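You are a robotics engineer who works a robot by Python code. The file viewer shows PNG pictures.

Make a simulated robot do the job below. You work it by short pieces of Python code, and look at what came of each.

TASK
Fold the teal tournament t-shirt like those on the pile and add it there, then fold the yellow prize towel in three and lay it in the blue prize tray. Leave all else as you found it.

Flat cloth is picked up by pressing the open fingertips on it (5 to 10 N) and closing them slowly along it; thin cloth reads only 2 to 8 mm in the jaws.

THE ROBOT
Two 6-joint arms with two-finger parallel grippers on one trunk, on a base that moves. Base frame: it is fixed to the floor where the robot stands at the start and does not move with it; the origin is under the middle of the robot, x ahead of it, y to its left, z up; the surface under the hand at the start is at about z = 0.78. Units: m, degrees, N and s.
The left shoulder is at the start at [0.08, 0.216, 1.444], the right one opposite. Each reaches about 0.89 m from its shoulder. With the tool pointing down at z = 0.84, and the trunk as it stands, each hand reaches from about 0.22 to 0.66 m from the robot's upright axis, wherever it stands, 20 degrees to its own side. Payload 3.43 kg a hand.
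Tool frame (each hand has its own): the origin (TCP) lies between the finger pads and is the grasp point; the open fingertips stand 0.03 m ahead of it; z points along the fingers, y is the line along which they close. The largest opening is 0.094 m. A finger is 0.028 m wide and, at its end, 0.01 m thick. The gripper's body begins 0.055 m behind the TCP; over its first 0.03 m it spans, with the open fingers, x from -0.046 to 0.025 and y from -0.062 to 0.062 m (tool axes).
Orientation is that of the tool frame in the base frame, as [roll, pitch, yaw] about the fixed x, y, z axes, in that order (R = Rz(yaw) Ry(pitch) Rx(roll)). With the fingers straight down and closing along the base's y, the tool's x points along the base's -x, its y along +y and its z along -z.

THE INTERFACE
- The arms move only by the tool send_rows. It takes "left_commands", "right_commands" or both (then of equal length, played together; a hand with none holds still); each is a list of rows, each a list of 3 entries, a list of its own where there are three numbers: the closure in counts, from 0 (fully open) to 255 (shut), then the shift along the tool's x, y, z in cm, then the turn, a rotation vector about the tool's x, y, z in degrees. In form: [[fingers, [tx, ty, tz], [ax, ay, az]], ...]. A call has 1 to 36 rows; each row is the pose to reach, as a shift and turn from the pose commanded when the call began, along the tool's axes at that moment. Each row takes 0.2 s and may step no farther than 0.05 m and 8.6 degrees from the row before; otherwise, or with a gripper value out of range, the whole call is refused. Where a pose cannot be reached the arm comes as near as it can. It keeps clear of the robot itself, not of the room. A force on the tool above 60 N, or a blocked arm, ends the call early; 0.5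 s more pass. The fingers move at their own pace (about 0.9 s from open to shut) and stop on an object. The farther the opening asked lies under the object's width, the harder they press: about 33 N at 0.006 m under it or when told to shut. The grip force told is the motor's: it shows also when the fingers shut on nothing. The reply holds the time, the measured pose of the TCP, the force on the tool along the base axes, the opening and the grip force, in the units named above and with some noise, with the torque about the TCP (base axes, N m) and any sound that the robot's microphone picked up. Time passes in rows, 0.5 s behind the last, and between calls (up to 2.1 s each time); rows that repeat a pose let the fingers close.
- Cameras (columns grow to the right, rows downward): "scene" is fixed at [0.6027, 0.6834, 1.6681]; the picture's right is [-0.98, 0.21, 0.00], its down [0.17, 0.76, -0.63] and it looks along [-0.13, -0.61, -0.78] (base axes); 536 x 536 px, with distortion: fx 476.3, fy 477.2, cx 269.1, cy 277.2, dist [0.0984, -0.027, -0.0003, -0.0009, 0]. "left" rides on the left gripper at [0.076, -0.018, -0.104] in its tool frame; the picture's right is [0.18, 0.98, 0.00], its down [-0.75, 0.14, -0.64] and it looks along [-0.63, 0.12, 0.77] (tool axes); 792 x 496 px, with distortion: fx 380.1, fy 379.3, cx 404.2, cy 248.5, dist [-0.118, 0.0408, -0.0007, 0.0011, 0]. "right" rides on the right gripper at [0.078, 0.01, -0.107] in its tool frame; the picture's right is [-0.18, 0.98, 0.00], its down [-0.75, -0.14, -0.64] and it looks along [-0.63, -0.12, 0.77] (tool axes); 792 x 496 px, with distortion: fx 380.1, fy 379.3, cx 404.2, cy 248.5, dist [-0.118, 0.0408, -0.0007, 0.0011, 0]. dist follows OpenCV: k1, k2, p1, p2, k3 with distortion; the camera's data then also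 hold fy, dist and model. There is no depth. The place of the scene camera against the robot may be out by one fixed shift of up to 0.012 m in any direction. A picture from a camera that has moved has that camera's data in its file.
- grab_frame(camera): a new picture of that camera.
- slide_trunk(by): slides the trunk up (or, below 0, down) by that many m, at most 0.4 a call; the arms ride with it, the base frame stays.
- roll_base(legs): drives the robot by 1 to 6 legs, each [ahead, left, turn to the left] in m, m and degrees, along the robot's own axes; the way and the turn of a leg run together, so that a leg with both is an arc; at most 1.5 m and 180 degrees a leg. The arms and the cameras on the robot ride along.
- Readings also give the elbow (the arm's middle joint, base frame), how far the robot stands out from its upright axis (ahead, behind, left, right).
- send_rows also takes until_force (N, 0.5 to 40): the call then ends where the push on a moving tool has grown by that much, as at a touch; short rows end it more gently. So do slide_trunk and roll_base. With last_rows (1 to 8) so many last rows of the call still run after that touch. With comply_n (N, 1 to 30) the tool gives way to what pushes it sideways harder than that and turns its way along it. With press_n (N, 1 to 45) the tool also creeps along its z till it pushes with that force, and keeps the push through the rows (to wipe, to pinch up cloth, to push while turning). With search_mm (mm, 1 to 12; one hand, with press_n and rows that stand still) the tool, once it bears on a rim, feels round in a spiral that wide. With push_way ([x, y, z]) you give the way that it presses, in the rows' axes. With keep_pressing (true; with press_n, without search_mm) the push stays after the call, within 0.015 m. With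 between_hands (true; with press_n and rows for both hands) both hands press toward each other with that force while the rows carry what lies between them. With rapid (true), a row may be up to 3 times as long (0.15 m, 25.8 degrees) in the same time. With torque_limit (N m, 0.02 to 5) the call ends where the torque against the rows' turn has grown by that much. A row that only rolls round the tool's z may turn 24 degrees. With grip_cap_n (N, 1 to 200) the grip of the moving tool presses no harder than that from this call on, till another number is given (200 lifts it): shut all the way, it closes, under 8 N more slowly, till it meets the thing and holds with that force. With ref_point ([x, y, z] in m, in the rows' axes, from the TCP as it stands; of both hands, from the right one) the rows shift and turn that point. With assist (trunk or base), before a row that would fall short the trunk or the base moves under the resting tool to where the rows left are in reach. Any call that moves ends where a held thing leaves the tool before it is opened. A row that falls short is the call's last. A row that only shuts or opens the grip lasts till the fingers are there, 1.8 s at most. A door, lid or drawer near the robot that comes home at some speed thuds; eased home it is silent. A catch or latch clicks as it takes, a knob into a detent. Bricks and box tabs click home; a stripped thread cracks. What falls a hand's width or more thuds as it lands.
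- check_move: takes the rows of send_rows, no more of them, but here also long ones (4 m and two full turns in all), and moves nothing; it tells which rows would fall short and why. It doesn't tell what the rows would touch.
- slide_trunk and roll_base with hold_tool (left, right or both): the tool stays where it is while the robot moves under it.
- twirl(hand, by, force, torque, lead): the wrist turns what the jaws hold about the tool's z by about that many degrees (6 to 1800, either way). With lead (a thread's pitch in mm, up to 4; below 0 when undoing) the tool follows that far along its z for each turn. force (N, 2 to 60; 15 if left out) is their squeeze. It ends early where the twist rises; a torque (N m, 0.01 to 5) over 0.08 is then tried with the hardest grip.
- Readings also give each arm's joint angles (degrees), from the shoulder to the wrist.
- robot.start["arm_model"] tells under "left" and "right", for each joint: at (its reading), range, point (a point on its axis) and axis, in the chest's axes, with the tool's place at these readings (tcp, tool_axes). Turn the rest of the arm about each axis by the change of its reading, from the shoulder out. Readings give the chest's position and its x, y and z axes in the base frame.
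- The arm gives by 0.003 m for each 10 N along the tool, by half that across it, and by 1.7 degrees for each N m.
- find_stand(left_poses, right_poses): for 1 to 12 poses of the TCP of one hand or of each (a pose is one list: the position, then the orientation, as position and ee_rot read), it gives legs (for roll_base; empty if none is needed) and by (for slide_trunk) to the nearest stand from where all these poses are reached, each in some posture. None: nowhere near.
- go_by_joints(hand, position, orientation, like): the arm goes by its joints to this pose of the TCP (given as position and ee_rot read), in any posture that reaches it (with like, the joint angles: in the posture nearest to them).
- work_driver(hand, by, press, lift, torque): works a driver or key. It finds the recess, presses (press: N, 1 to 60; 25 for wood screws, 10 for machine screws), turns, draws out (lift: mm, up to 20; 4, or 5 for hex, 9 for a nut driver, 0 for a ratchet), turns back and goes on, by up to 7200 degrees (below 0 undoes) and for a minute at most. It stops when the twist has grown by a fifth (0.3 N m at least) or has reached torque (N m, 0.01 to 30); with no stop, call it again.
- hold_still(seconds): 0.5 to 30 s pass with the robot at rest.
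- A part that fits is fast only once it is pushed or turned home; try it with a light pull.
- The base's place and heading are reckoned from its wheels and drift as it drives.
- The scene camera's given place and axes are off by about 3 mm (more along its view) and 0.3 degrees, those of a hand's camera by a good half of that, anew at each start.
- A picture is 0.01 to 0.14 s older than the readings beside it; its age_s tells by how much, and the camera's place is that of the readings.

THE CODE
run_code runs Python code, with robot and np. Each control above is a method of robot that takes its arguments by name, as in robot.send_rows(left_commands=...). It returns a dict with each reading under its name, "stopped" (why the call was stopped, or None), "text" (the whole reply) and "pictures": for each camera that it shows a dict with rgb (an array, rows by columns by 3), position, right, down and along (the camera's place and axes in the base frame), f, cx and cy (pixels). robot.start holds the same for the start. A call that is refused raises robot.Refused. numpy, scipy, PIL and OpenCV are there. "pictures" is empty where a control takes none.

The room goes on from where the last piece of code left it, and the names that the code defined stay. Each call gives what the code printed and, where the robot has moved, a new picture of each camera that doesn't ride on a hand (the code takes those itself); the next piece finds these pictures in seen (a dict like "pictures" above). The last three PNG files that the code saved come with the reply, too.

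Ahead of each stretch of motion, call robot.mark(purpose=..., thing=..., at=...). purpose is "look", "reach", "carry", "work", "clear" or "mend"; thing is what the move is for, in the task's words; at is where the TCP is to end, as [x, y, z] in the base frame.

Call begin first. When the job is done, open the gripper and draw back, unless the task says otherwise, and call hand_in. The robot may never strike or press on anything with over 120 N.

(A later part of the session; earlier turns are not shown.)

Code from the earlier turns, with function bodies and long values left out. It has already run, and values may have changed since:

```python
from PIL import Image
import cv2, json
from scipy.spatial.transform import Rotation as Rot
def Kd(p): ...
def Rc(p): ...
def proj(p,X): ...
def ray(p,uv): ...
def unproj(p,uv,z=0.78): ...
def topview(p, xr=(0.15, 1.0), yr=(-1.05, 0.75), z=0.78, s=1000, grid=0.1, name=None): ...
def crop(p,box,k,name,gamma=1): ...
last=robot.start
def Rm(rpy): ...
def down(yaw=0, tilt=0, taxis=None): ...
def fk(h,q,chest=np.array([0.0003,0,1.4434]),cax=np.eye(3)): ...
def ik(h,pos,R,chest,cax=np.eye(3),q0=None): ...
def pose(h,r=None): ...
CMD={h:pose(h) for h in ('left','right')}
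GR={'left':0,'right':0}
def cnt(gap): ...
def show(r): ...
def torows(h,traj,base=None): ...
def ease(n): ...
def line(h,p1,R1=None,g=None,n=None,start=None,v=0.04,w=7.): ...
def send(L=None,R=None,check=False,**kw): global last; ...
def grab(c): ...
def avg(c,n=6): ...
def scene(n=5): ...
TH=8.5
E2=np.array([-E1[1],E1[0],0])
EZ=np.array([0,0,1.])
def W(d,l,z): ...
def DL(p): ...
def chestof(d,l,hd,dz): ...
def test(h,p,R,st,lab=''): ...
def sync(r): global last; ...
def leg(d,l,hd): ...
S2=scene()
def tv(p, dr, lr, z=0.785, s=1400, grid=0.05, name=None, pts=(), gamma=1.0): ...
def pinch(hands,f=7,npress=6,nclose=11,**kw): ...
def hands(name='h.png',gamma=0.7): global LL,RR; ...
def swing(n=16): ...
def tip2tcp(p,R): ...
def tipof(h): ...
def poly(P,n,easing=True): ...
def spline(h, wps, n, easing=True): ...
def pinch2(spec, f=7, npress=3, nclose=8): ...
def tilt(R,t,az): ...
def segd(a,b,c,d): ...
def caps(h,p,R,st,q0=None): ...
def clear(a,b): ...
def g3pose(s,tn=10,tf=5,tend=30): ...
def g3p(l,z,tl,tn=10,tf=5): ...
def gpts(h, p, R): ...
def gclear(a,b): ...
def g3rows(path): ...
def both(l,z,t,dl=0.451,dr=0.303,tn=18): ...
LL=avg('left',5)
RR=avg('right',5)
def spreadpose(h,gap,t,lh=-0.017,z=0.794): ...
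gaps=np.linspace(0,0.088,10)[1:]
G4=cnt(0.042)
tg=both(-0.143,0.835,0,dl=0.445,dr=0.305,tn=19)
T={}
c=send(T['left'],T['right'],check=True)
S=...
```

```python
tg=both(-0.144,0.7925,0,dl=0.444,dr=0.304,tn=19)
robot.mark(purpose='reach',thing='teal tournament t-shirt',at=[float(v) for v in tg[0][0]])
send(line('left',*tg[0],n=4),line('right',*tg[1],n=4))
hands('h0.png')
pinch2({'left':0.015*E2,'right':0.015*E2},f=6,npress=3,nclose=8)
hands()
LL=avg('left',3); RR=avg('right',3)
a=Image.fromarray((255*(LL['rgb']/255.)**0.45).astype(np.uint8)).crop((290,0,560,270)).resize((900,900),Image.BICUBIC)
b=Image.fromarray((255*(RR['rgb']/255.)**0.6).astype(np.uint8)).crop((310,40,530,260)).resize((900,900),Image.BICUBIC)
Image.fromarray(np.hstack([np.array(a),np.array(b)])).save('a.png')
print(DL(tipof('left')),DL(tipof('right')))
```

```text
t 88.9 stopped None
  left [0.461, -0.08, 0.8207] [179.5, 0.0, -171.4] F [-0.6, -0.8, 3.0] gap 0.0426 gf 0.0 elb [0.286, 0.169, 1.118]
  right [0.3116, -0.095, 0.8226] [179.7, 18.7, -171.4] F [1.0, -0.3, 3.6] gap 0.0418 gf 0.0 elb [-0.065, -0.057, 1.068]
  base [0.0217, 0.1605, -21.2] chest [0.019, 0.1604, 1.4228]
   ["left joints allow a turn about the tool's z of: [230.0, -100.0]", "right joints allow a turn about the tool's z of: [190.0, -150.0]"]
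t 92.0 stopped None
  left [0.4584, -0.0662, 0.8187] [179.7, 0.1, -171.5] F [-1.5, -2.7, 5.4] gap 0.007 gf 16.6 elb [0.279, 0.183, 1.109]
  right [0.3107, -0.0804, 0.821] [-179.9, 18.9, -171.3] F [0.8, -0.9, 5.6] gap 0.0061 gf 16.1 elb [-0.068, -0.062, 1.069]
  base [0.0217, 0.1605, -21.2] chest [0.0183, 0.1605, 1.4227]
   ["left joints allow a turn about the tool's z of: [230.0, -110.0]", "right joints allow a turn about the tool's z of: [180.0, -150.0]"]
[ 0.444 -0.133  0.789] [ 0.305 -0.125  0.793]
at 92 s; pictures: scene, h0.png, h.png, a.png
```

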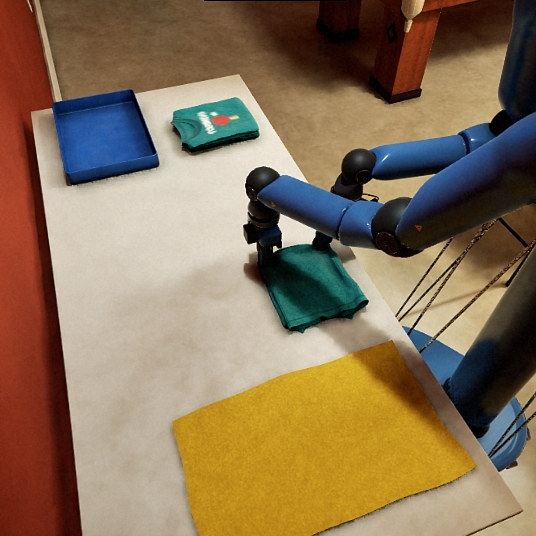

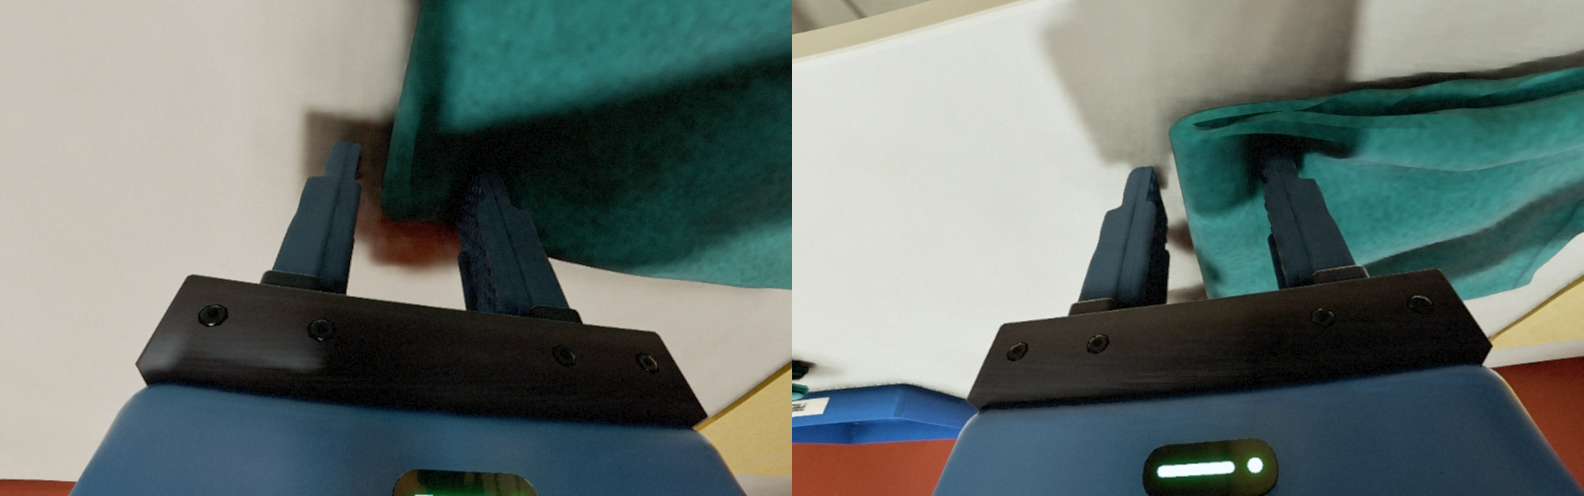

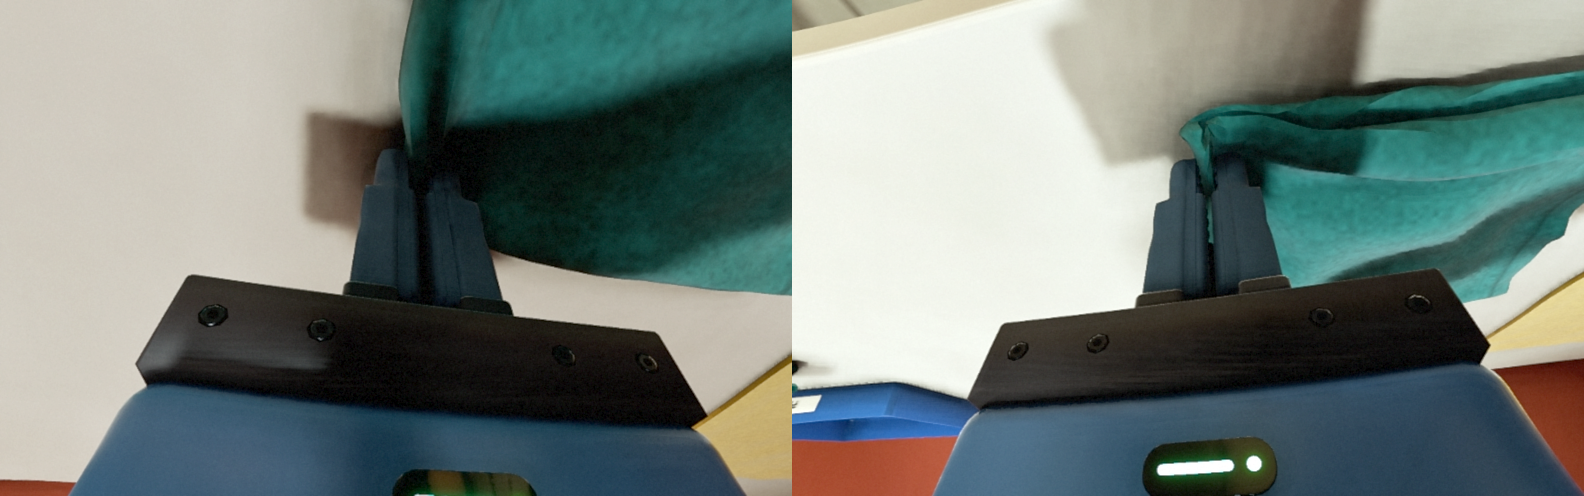

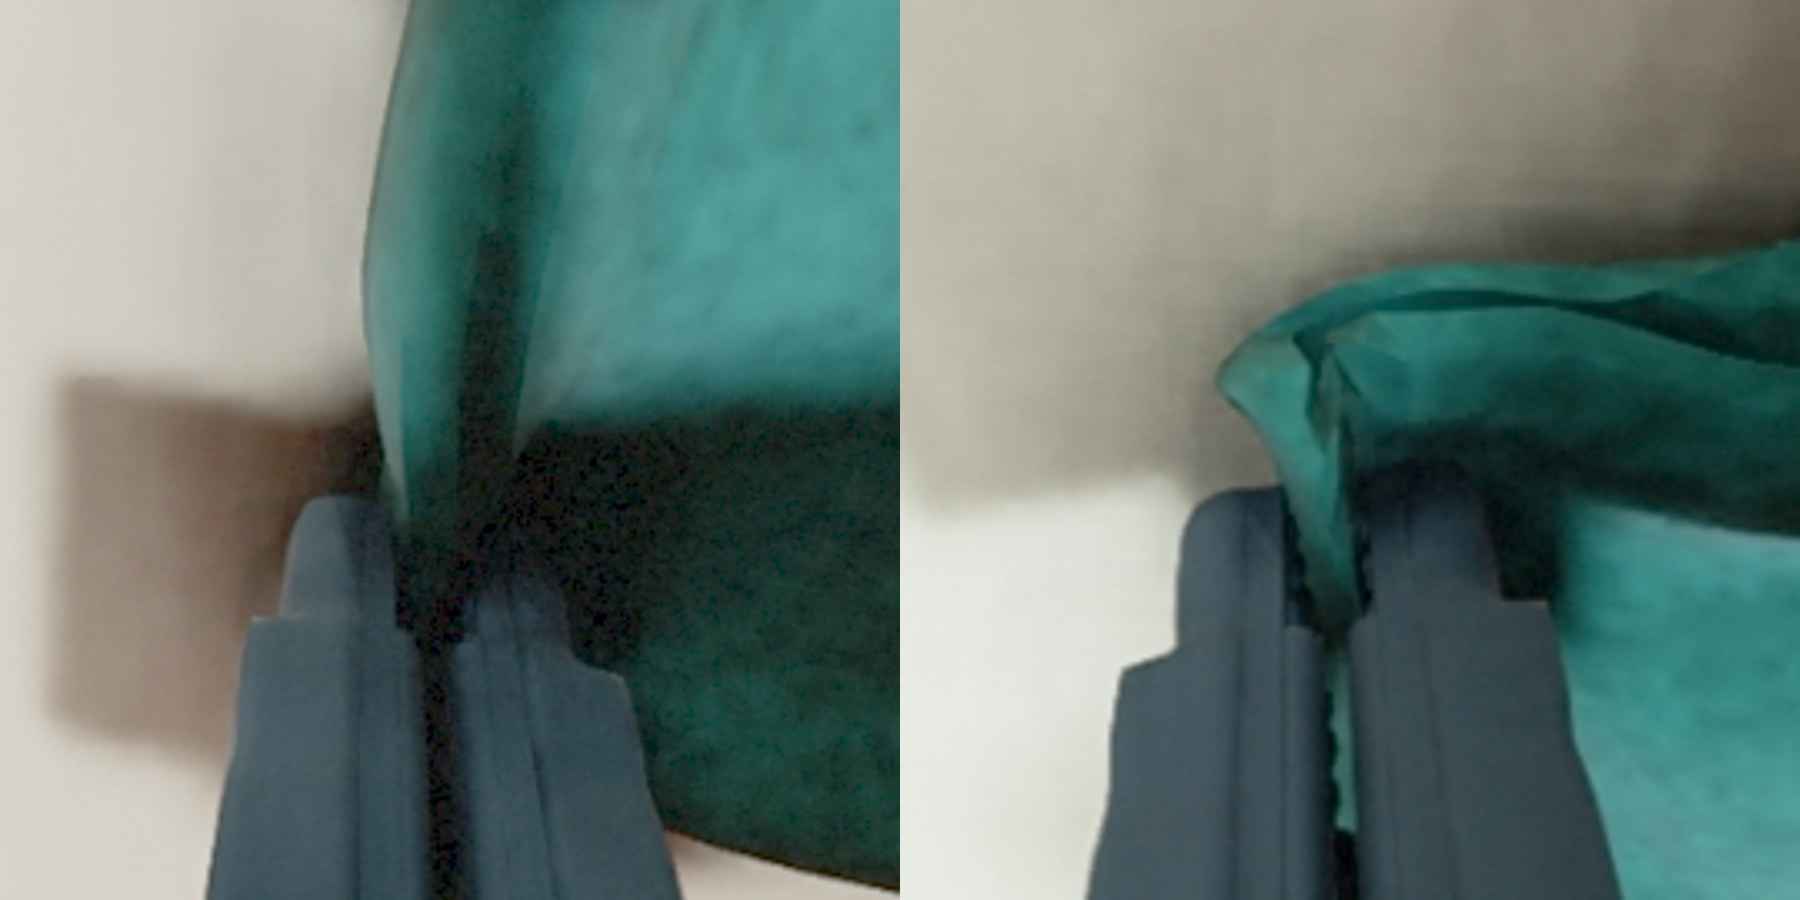

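```python
robot.mark(purpose='carry',thing='teal tournament t-shirt',at=[float(v) for v in CMD['left'][0]+[0,0,0.08]])
sync(robot.slide_trunk(by=0.08))
hands()
tl=tipof('left'); tr=tipof('right'); m0=(tl+tr)/2; dv0=(tl-tr)/2; RL0=CMD['left'][1]; RR0=CMD['right'][1]
print(DL(tl),DL(tr))
bx,by,ba=last['robot x, y, heading']; B=np.array([bx,by,0]); F=np.array([np.cos(np.radians(ba)),np.sin(np.radians(ba)),0]); LF=np.array([-F[1],F[0],0])
ANG=ba+90-TH
def g4(mid,ang,t):
    Z=Rot.from_euler('z',ang,degrees=True); dv=Z.apply(dv0)
    RL=tilt(Z*RL0,t,TH+ang-90); RR_=tilt(Z*RR0,t,TH+ang-90)
    return (tip2tcp(mid+dv,RL),RL,255),(tip2tcp(mid-dv,RR_),RR_,255)
m1=B+0.54*F+1.09*EZ
TL=[];TR=[]
for s in ease(15):
    mid=m0+(m1-m0)*s; mid[2]=m0[2]+(m1[2]-m0[2])*(1-(1-s)**1.5)
    a,b=g4(mid,ANG*s**1.3,32*s); TL.append(a); TR.append(b)
send(TL,TR,check=True)
# emulate the laying down from there
for ah,tt in ((0.33,45),(0.38,50),(0.38,58)):
    eL=[];eR=[]
    for s in (0.33,0.66,1):
        a,b=g4(B+(0.54+(ah-0.54)*s)*F+(1.09+(0.825-1.09)*s)*EZ,ANG,32+(tt-32)*s); eL.append(a); eR.append(b)
    print(ah,tt); send(TL+eL,TR+eR,check=True)
```

```text
t 93.6 stopped None
  left [0.4585, -0.0647, 0.8959] [179.5, 0.0, -171.4] F [-0.7, -0.9, 0.4] gap 0.0064 gf 15.7 elb [0.279, 0.184, 1.188]
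  right [0.3106, -0.08, 0.899] [-180.0, 18.7, -171.3] F [-1.0, 1.6, 0.9] gap 0.0052 gf 33.2 elb [-0.068, -0.062, 1.148]
  base [0.0217, 0.1605, -21.2] chest [0.0192, 0.1602, 1.5026]
[ 0.444 -0.131  0.866] [ 0.305 -0.125  0.871]
every row is in reach
0.33 45
left hand would fall short: row 18 (row 18: joint 6 at its end (1 is at the shoulder); short by 0.008 m and 1.0 degrees; another posture of the arm reaches the last pose; with assist the robot looks for a place from which the rows are in reach)
0.38 50
left hand would fall short: row 18 (row 18: joint 6 at its end (1 is at the shoulder); short by 0.006 m and 1.0 degrees; another posture of the arm reaches the last pose; with assist the robot looks for a place from which the rows are in reach)
0.38 58
left hand would fall short: row 18 (row 18: joint 6 at its end (1 is at the shoulder); short by 0.045 m and 4.0 degrees; another posture of the arm reaches the last pose; with assist the robot looks for a place from which the rows are in reach)
at 94 s; pictures: scene, h.png
```

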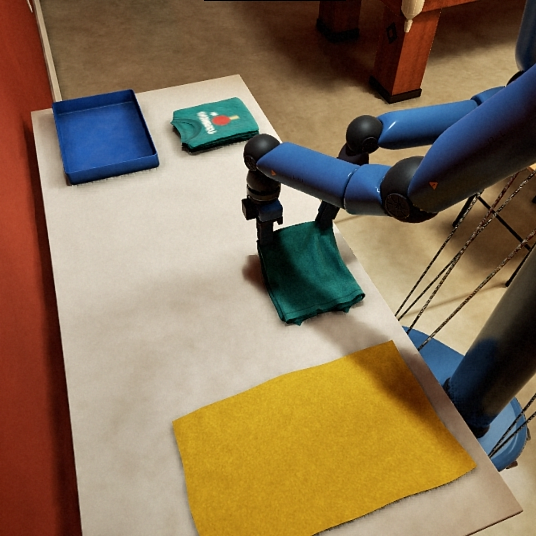

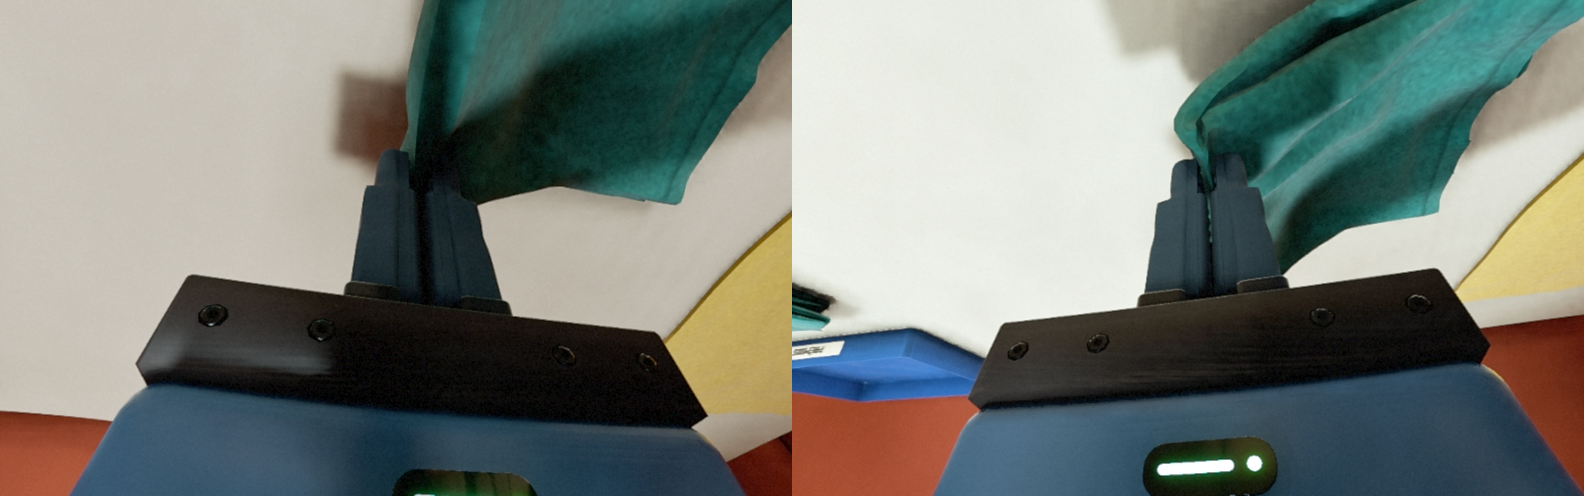

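```python
m1=B+0.57*F+0.04*LF+1.095*EZ
TL=[];TR=[]
for s in ease(17):
    mid=m0+(m1-m0)*s**1.2; mid[2]=m0[2]+(m1[2]-m0[2])*(1-(1-s)**1.7)
    a,b=g4(mid,ANG*s**1.4,32*s); TL.append(a); TR.append(b)
eL=[];eR=[]
for s in (0.33,0.66,1):
    a,b=g4(B+(0.57+(0.35-0.57)*s)*F+0.04*LF+(1.09+(0.825-1.09)*s)*EZ,ANG,32+(50-32)*s); eL.append(a); eR.append(b)
c=send(TL+eL,TR+eR,check=True)
if 'every row' in c['text']:
    robot.mark(purpose='carry',thing='teal tournament t-shirt',at=[float(v) for v in TL[-1][0]])
    send(TL,TR); hands()
    S=scene(8); crop(S,(60,20,340,340),3,'b.png',0.6)
```

```text
left hand would fall short: row 20 (row 20: joint 6 at its end (1 is at the shoulder); short by 0.01 m and 1.0 degrees; another posture of the arm reaches the last pose; with assist the robot looks for a place from which the rows are in reach)
at 94 s; pictures: scene
```

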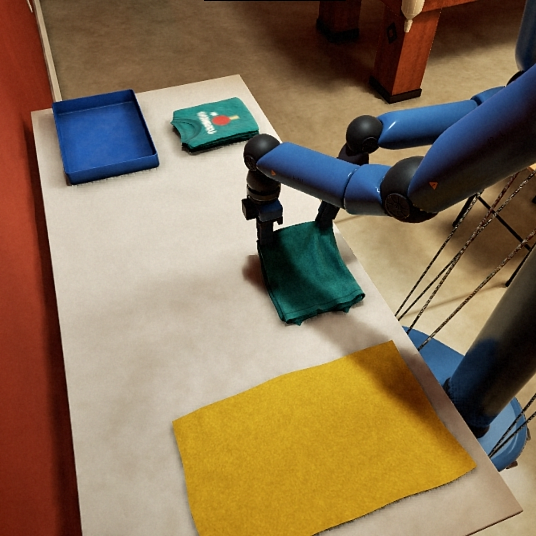

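```python
eL=[];eR=[]
for s in (0.33,0.66,1):
    a,b=g4(B+(0.57+(0.35-0.57)*s)*F+0.04*LF+(1.09+(0.825-1.09)*s)*EZ,ANG,32+(42-32)*s); eL.append(a); eR.append(b)
c=send(TL+eL,TR+eR,check=True)
if 'every row' in c['text']:
    robot.mark(purpose='carry',thing='teal tournament t-shirt',at=[float(v) for v in TL[-1][0]])
    send(TL,TR); hands()
    S=scene(8); crop(S,(60,20,340,340),3,'b.png',0.6)
```

```text
every row is in reach
t 97.5 stopped None
  left [0.5805, 0.061, 1.1179] [-148.2, 0.1, -111.2] F [-2.6, -2.3, 2.2] gap 0.0052 gf 32.6 elb [0.25, 0.273, 1.152]
  right [0.5223, -0.0774, 1.1216] [-146.5, 15.9, -101.3] F [0.0, 1.3, 0.1] gap 0.0049 gf 32.5 elb [0.113, -0.077, 1.152]
  base [0.0217, 0.1605, -21.2] chest [0.0193, 0.1602, 1.5026]
   ["left joints allow a turn about the tool's z of: [270.0, -60.0]", "right joints allow a turn about the tool's z of: [240.0, -90.0]"]
at 99 s; pictures: scene, h.png, b.png
```

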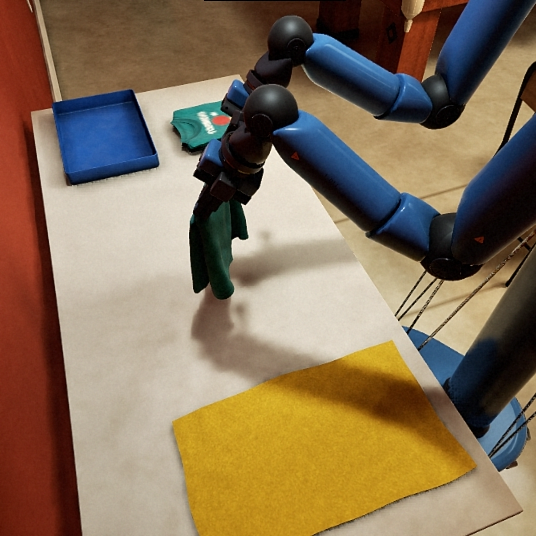

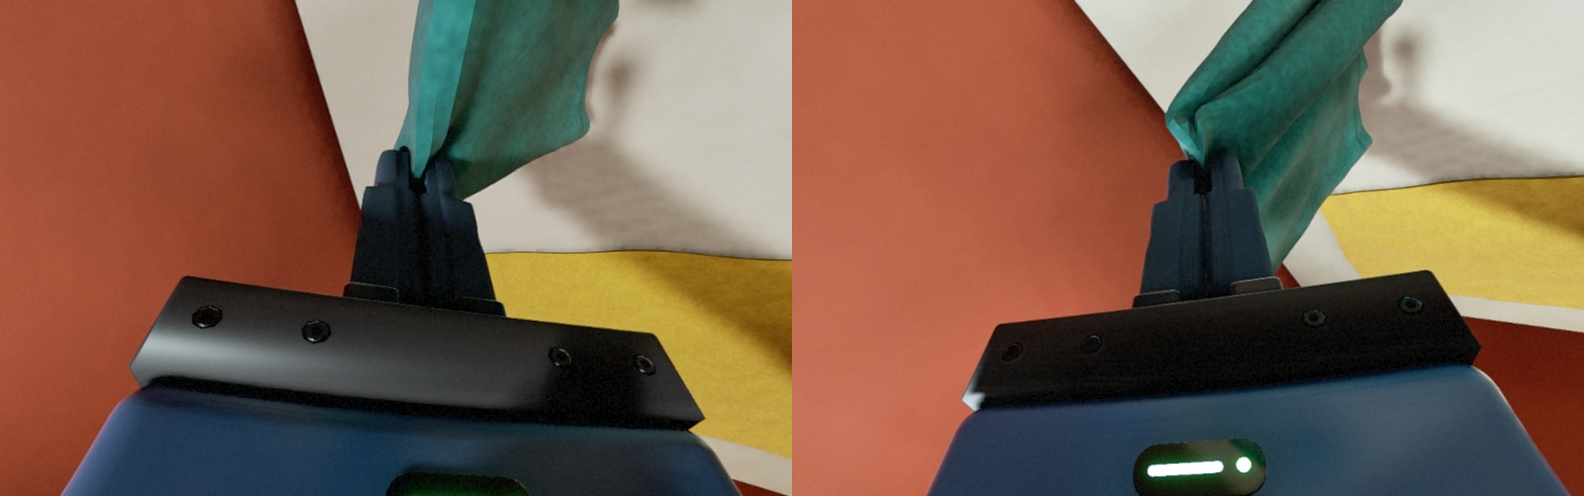

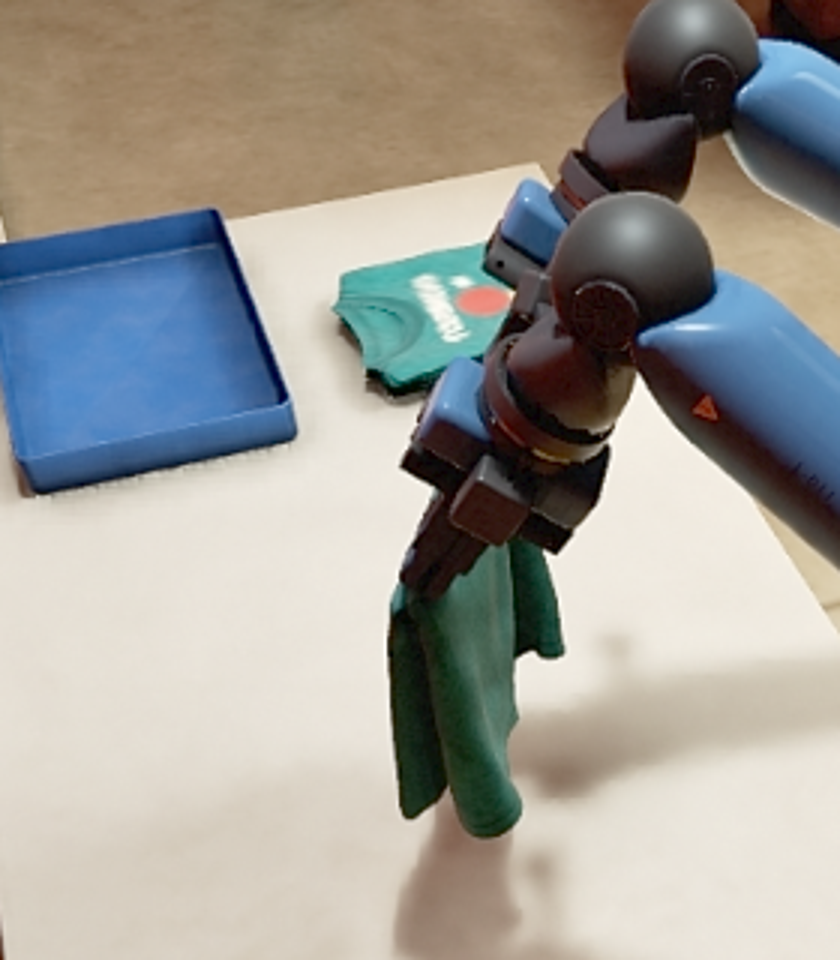

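```python
for nm,uv in [('chair foot',(510,287)),('chair foot2',(457,226)),('pool leg',(390,103)),('pool leg b',(421,95)),('pool leg2',(335,43))]:
    print(nm,DL(unproj(S,uv,0.0)[0]))
print('chair seat',DL(unproj(S,(516,150),0.45)[0]),DL(unproj(S,(530,165),0.45)[0]))
print(last['stands out'])
crop(S2,(400,60,536,320),4,'a.png',0.7)
```

```text
chair foot [-0.726 -0.245  0.   ]
chair foot2 [-0.733 -0.64   0.   ]
pool leg [-0.964 -1.693  0.   ]
pool leg b [-1.185 -1.697  0.   ]
pool leg2 [-0.973 -2.502  0.   ]
chair seat [-0.806 -0.588  0.45 ] [-0.794 -0.491  0.45 ]
[0.59, 0.4, 0.38, 0.36]
at 99 s; pictures: a.png
```

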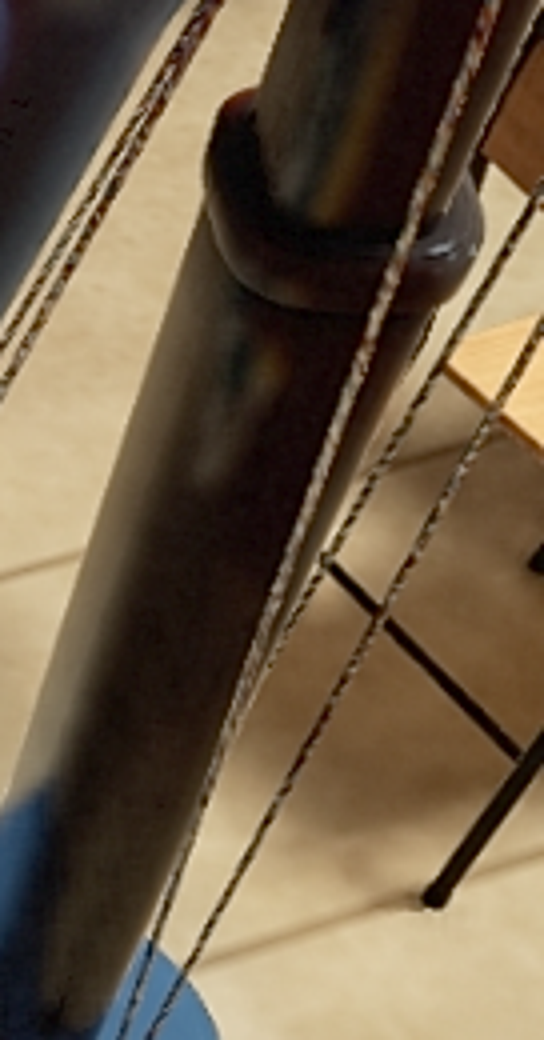

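```python
robot.mark(purpose='carry',thing='teal tournament t-shirt',at=[float(v) for v in W(0.51,-0.62,1.12)])
lg=leg(-0.045,-0.755,2.5); print(lg)
sync(robot.roll_base(legs=[lg]))
print(DL(tipof('left')),DL(tipof('right')))
hands()
S=scene(8); crop(S,(100,0,320,190),5,'b.png',0.6)
```

```text
[0.12812699825401355, -0.9182419758652467, 32.2]
t 104.1 stopped None
  left [0.5924, -0.5176, 1.118] [-148.2, 0.1, -79.4] F [-1.7, 0.2, 0.5] gap 0.0052 gf 32.5 elb [0.2, -0.511, 1.152]
  right [0.6155, -0.6662, 1.1215] [-146.5, 15.9, -69.5] F [-0.7, 1.6, 0.0] gap 0.0049 gf 33.1 elb [0.268, -0.882, 1.152]
  base [0.0622, -0.7281, 10.7] chest [0.0631, -0.73, 1.5026]
[ 0.525 -0.599  1.093] [ 0.525 -0.74   1.097]
at 104 s; pictures: scene, h.png, b.png
```

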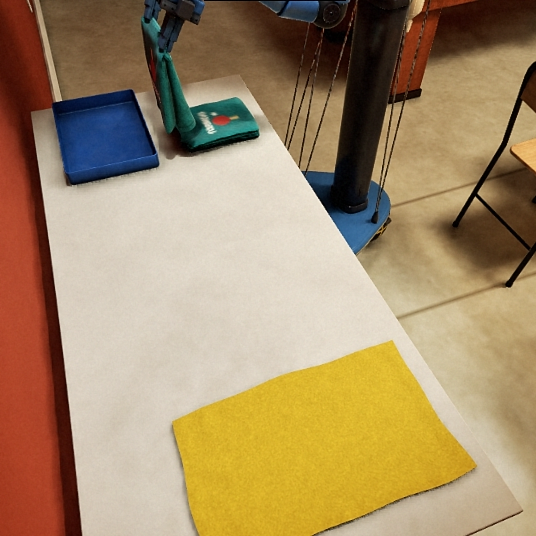

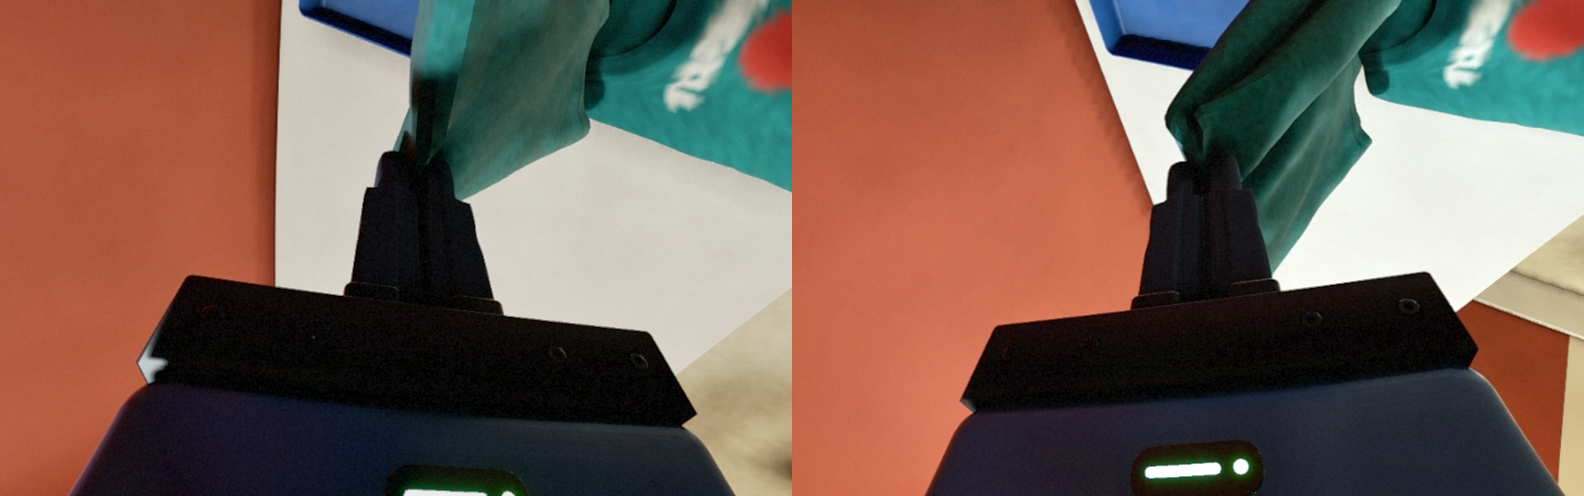

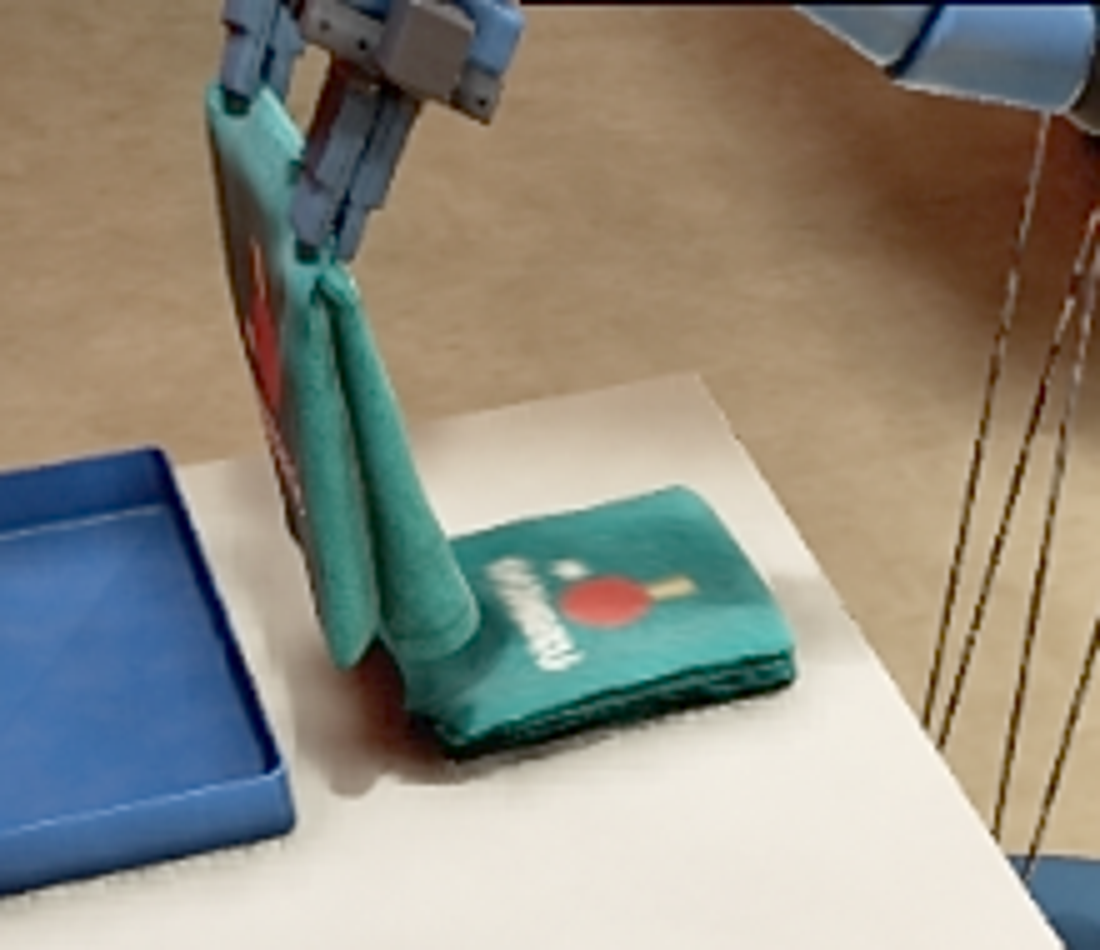

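```python
S4=S
LL=avg('left',4); RR=avg('right',4)
kw=dict(z=0.812,s=2000,gamma=0.7,grid=0.02)
a=tv(S4,(0.22,0.62),(-0.85,-0.53),**kw); b=tv(LL,(0.22,0.62),(-0.85,-0.53),**kw); c=tv(RR,(0.22,0.62),(-0.85,-0.53),**kw)
Image.fromarray(np.hstack([a,b,c])).save('a.png')
S_=S4['rgb'].copy()
for h in ('left','right'):
    u=proj(S4,tipof(h))[0]; print(h,u)
im=np.array(Image.fromarray(S_).crop((120,0,220,100)).resize((900,900),Image.BICUBIC))
for h in ('left','right'):
    u=proj(S4,tipof(h))[0]; cv2.drawMarker(im,(int((u[0]+.5-120)*9),int((u[1]+.5)*9)),(255,0,0),cv2.MARKER_CROSS,20,2)
Image.fromarray(im).save('b.png')
```

```text
left [164.906  48.616]
right [151.4    20.468]
at 104 s; pictures: a.png, b.png
```

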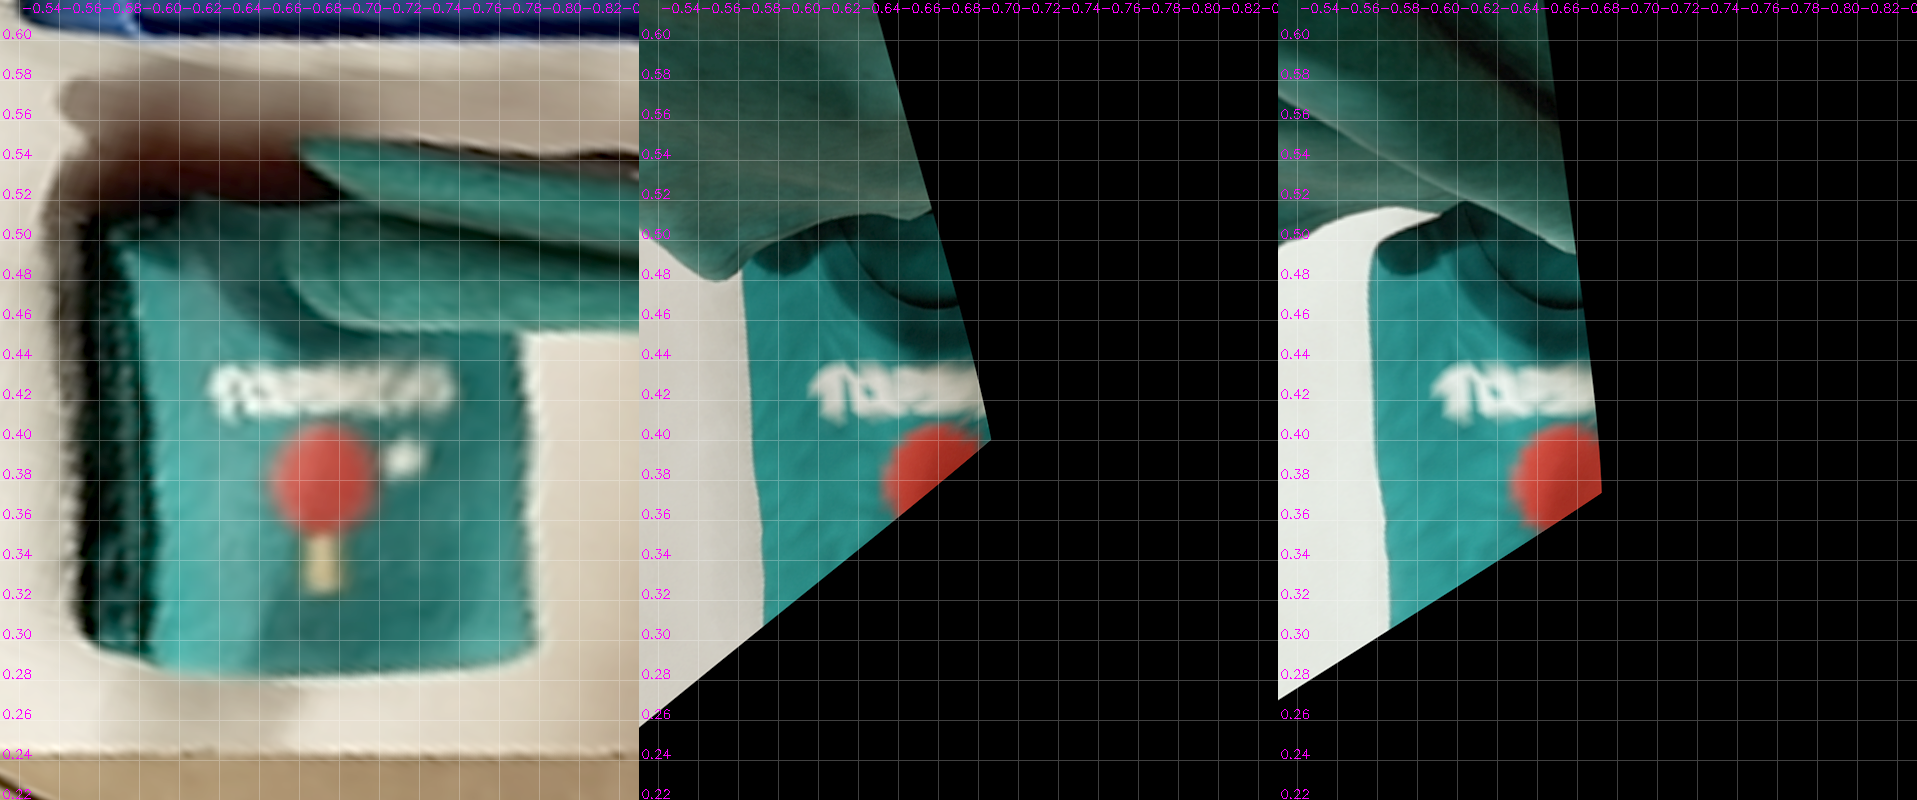

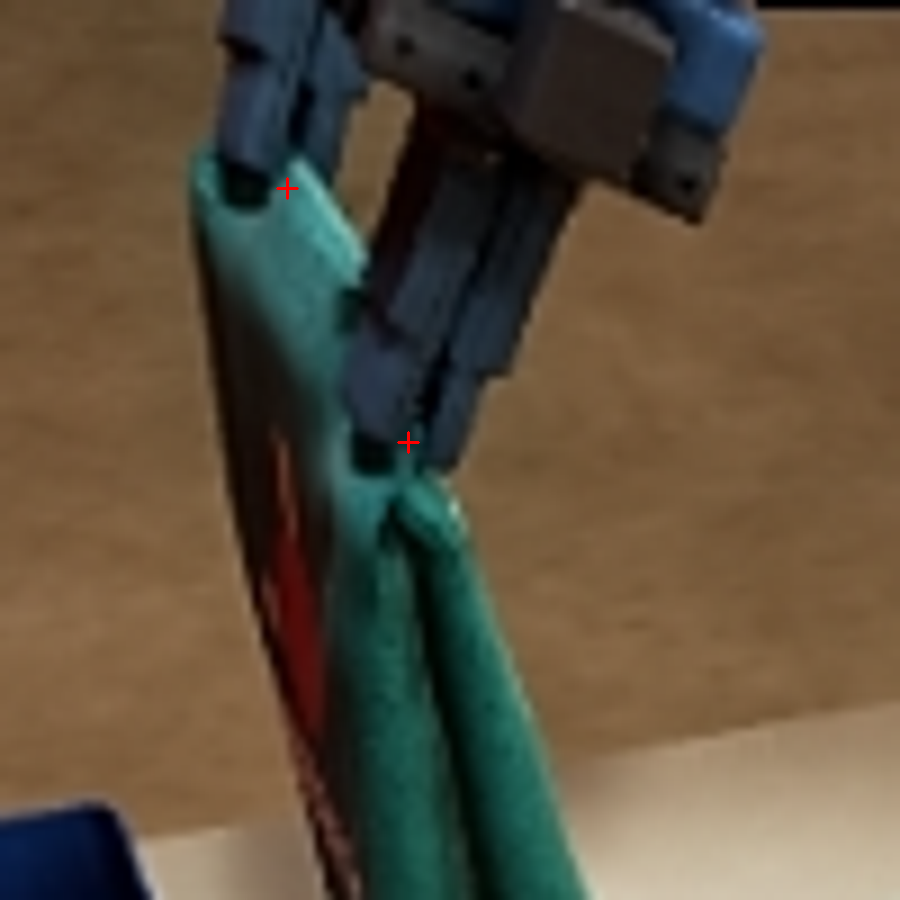

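```python
def pilerows(path):
    TL=[];TR=[]
    for d,l,z,t in path:
        a,b=g4(W(d,l,z),92.3,t); TL.append(a); TR.append(b)
    return TL,TR
full=poly([[0.525,-0.6695,1.095,32],[0.535,-0.675,1.06,32],[0.527,-0.677,1.03,32],[0.47,-0.679,1.008,33],[0.40,-0.682,0.965,36],[0.335,-0.685,0.897,39],[0.294,-0.686,0.838,41]],22)
TL,TR=pilerows(full)
c=send(TL,TR,check=True)
if 'every row' in c['text']:
    robot.mark(purpose='carry',thing='teal tournament t-shirt',at=[float(v) for v in TL[-1][0]])
    print(full[10]); send(TL[:11],TR[:11]); hands()
    S=scene(8); crop(S,(130,20,300,170),6,'b.png',0.6)
```

```text
every row is in reach
[ 0.418 -0.681  0.978 35.138]
t 106.8 stopped None
  left [0.4873, -0.5455, 1.0007] [-145.4, 0.0, -79.2] F [-1.7, -1.9, 1.9] gap 0.0052 gf 33.0 elb [0.063, -0.493, 1.141]
  right [0.51, -0.6929, 1.0039] [-143.5, 15.2, -67.9] F [-1.0, 2.2, 1.3] gap 0.0049 gf 33.3 elb [0.143, -0.95, 1.141]
  base [0.0622, -0.728, 10.7] chest [0.0634, -0.729, 1.5026]
   ["left joints allow a turn about the tool's z of: [280.0, -50.0]", "right joints allow a turn about the tool's z of: [240.0, -90.0]"]
at 107 s; pictures: scene, h.png, b.png
```

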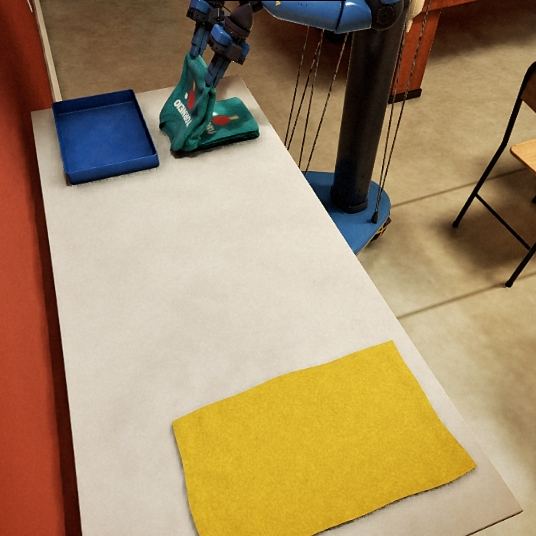

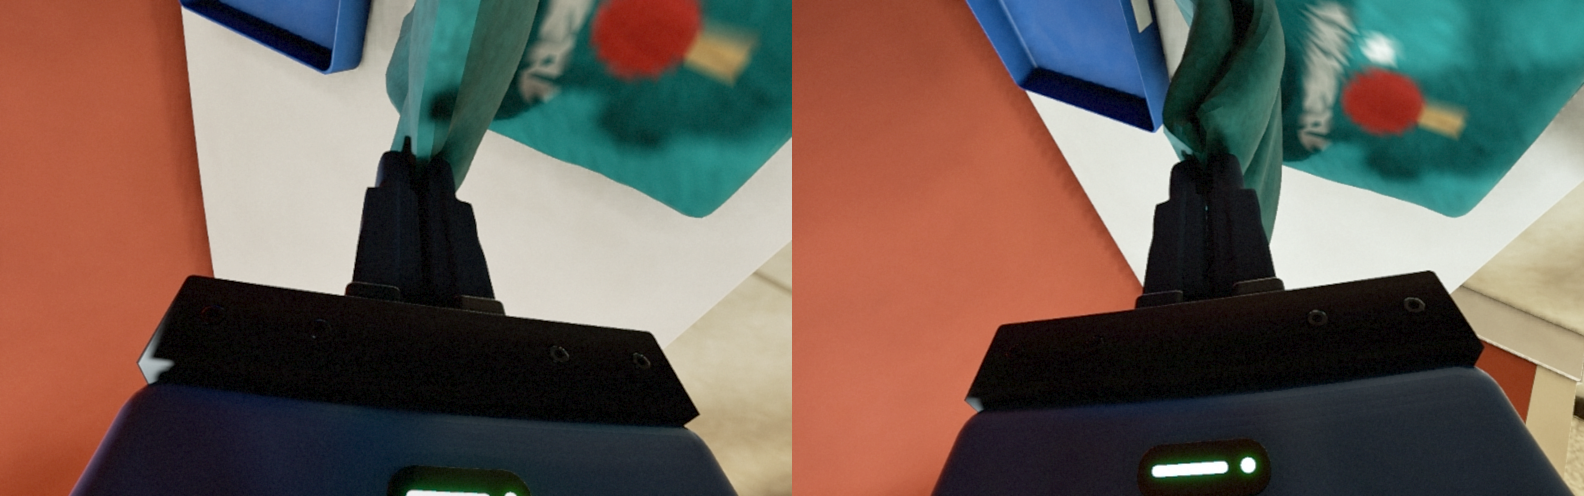

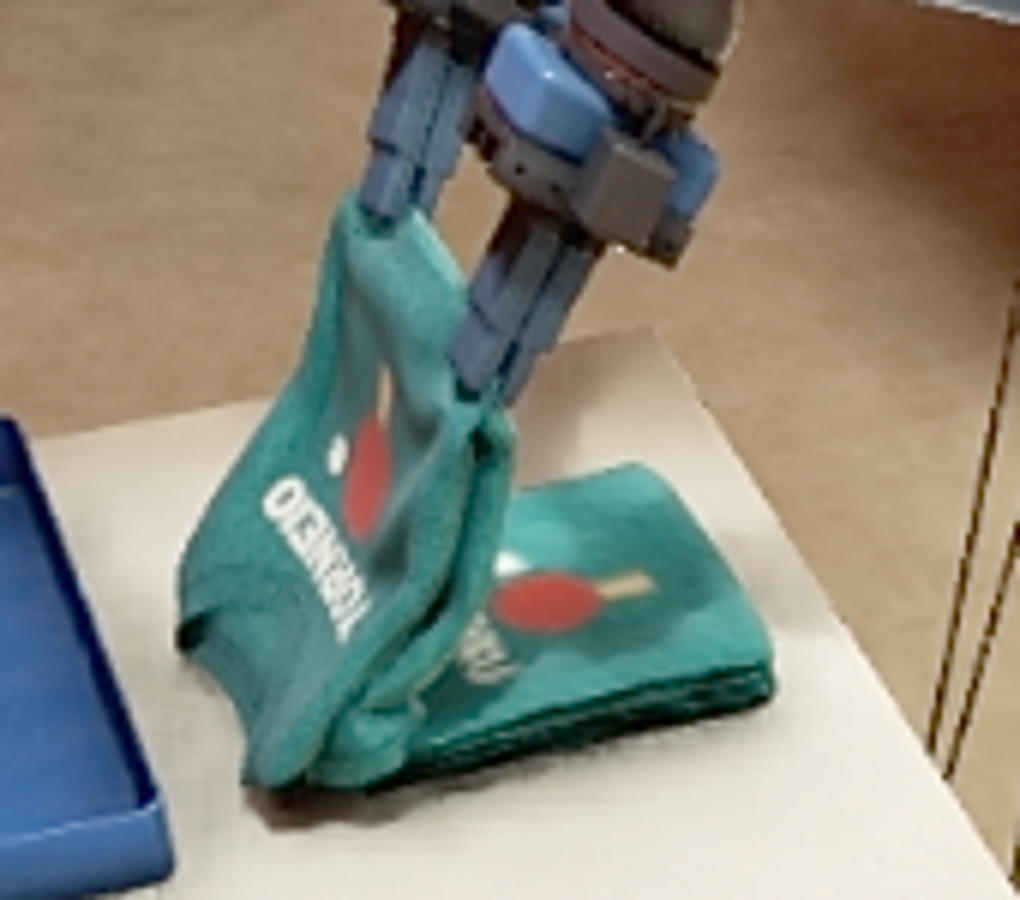

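```python
send(TL[11:],TR[11:]); hands()
S=scene(8); crop(S,(140,50,300,170),7,'b.png',0.6)
kw=dict(z=0.83,s=2000,gamma=0.7,grid=0.02)
a=tv(S,(0.22,0.62),(-0.85,-0.50),**kw); b=tv(LL,(0.22,0.62),(-0.85,-0.53),**kw); c=tv(RR,(0.22,0.62),(-0.85,-0.53),**kw)
Image.fromarray(np.hstack([a,b,c])).save('a.png')
```

```text
t 109.7 stopped None
  left [0.3628, -0.5697, 0.8591] [-139.3, -0.2, -79.2] F [-0.3, -0.2, 2.6] gap 0.0052 gf 33.2 elb [-0.001, -0.43, 1.161]
  right [0.3849, -0.7157, 0.8624] [-137.5, 14.1, -66.2] F [-0.5, 0.7, 0.9] gap 0.0049 gf 32.5 elb [0.103, -1.029, 1.162]
  base [0.0622, -0.728, 10.7] chest [0.0626, -0.729, 1.5026]
   ["left joints allow a turn about the tool's z of: [330.0, -10.0]", "right joints allow a turn about the tool's z of: [210.0, -130.0]"]
at 110 s; pictures: scene, h.png, b.png, a.png
```

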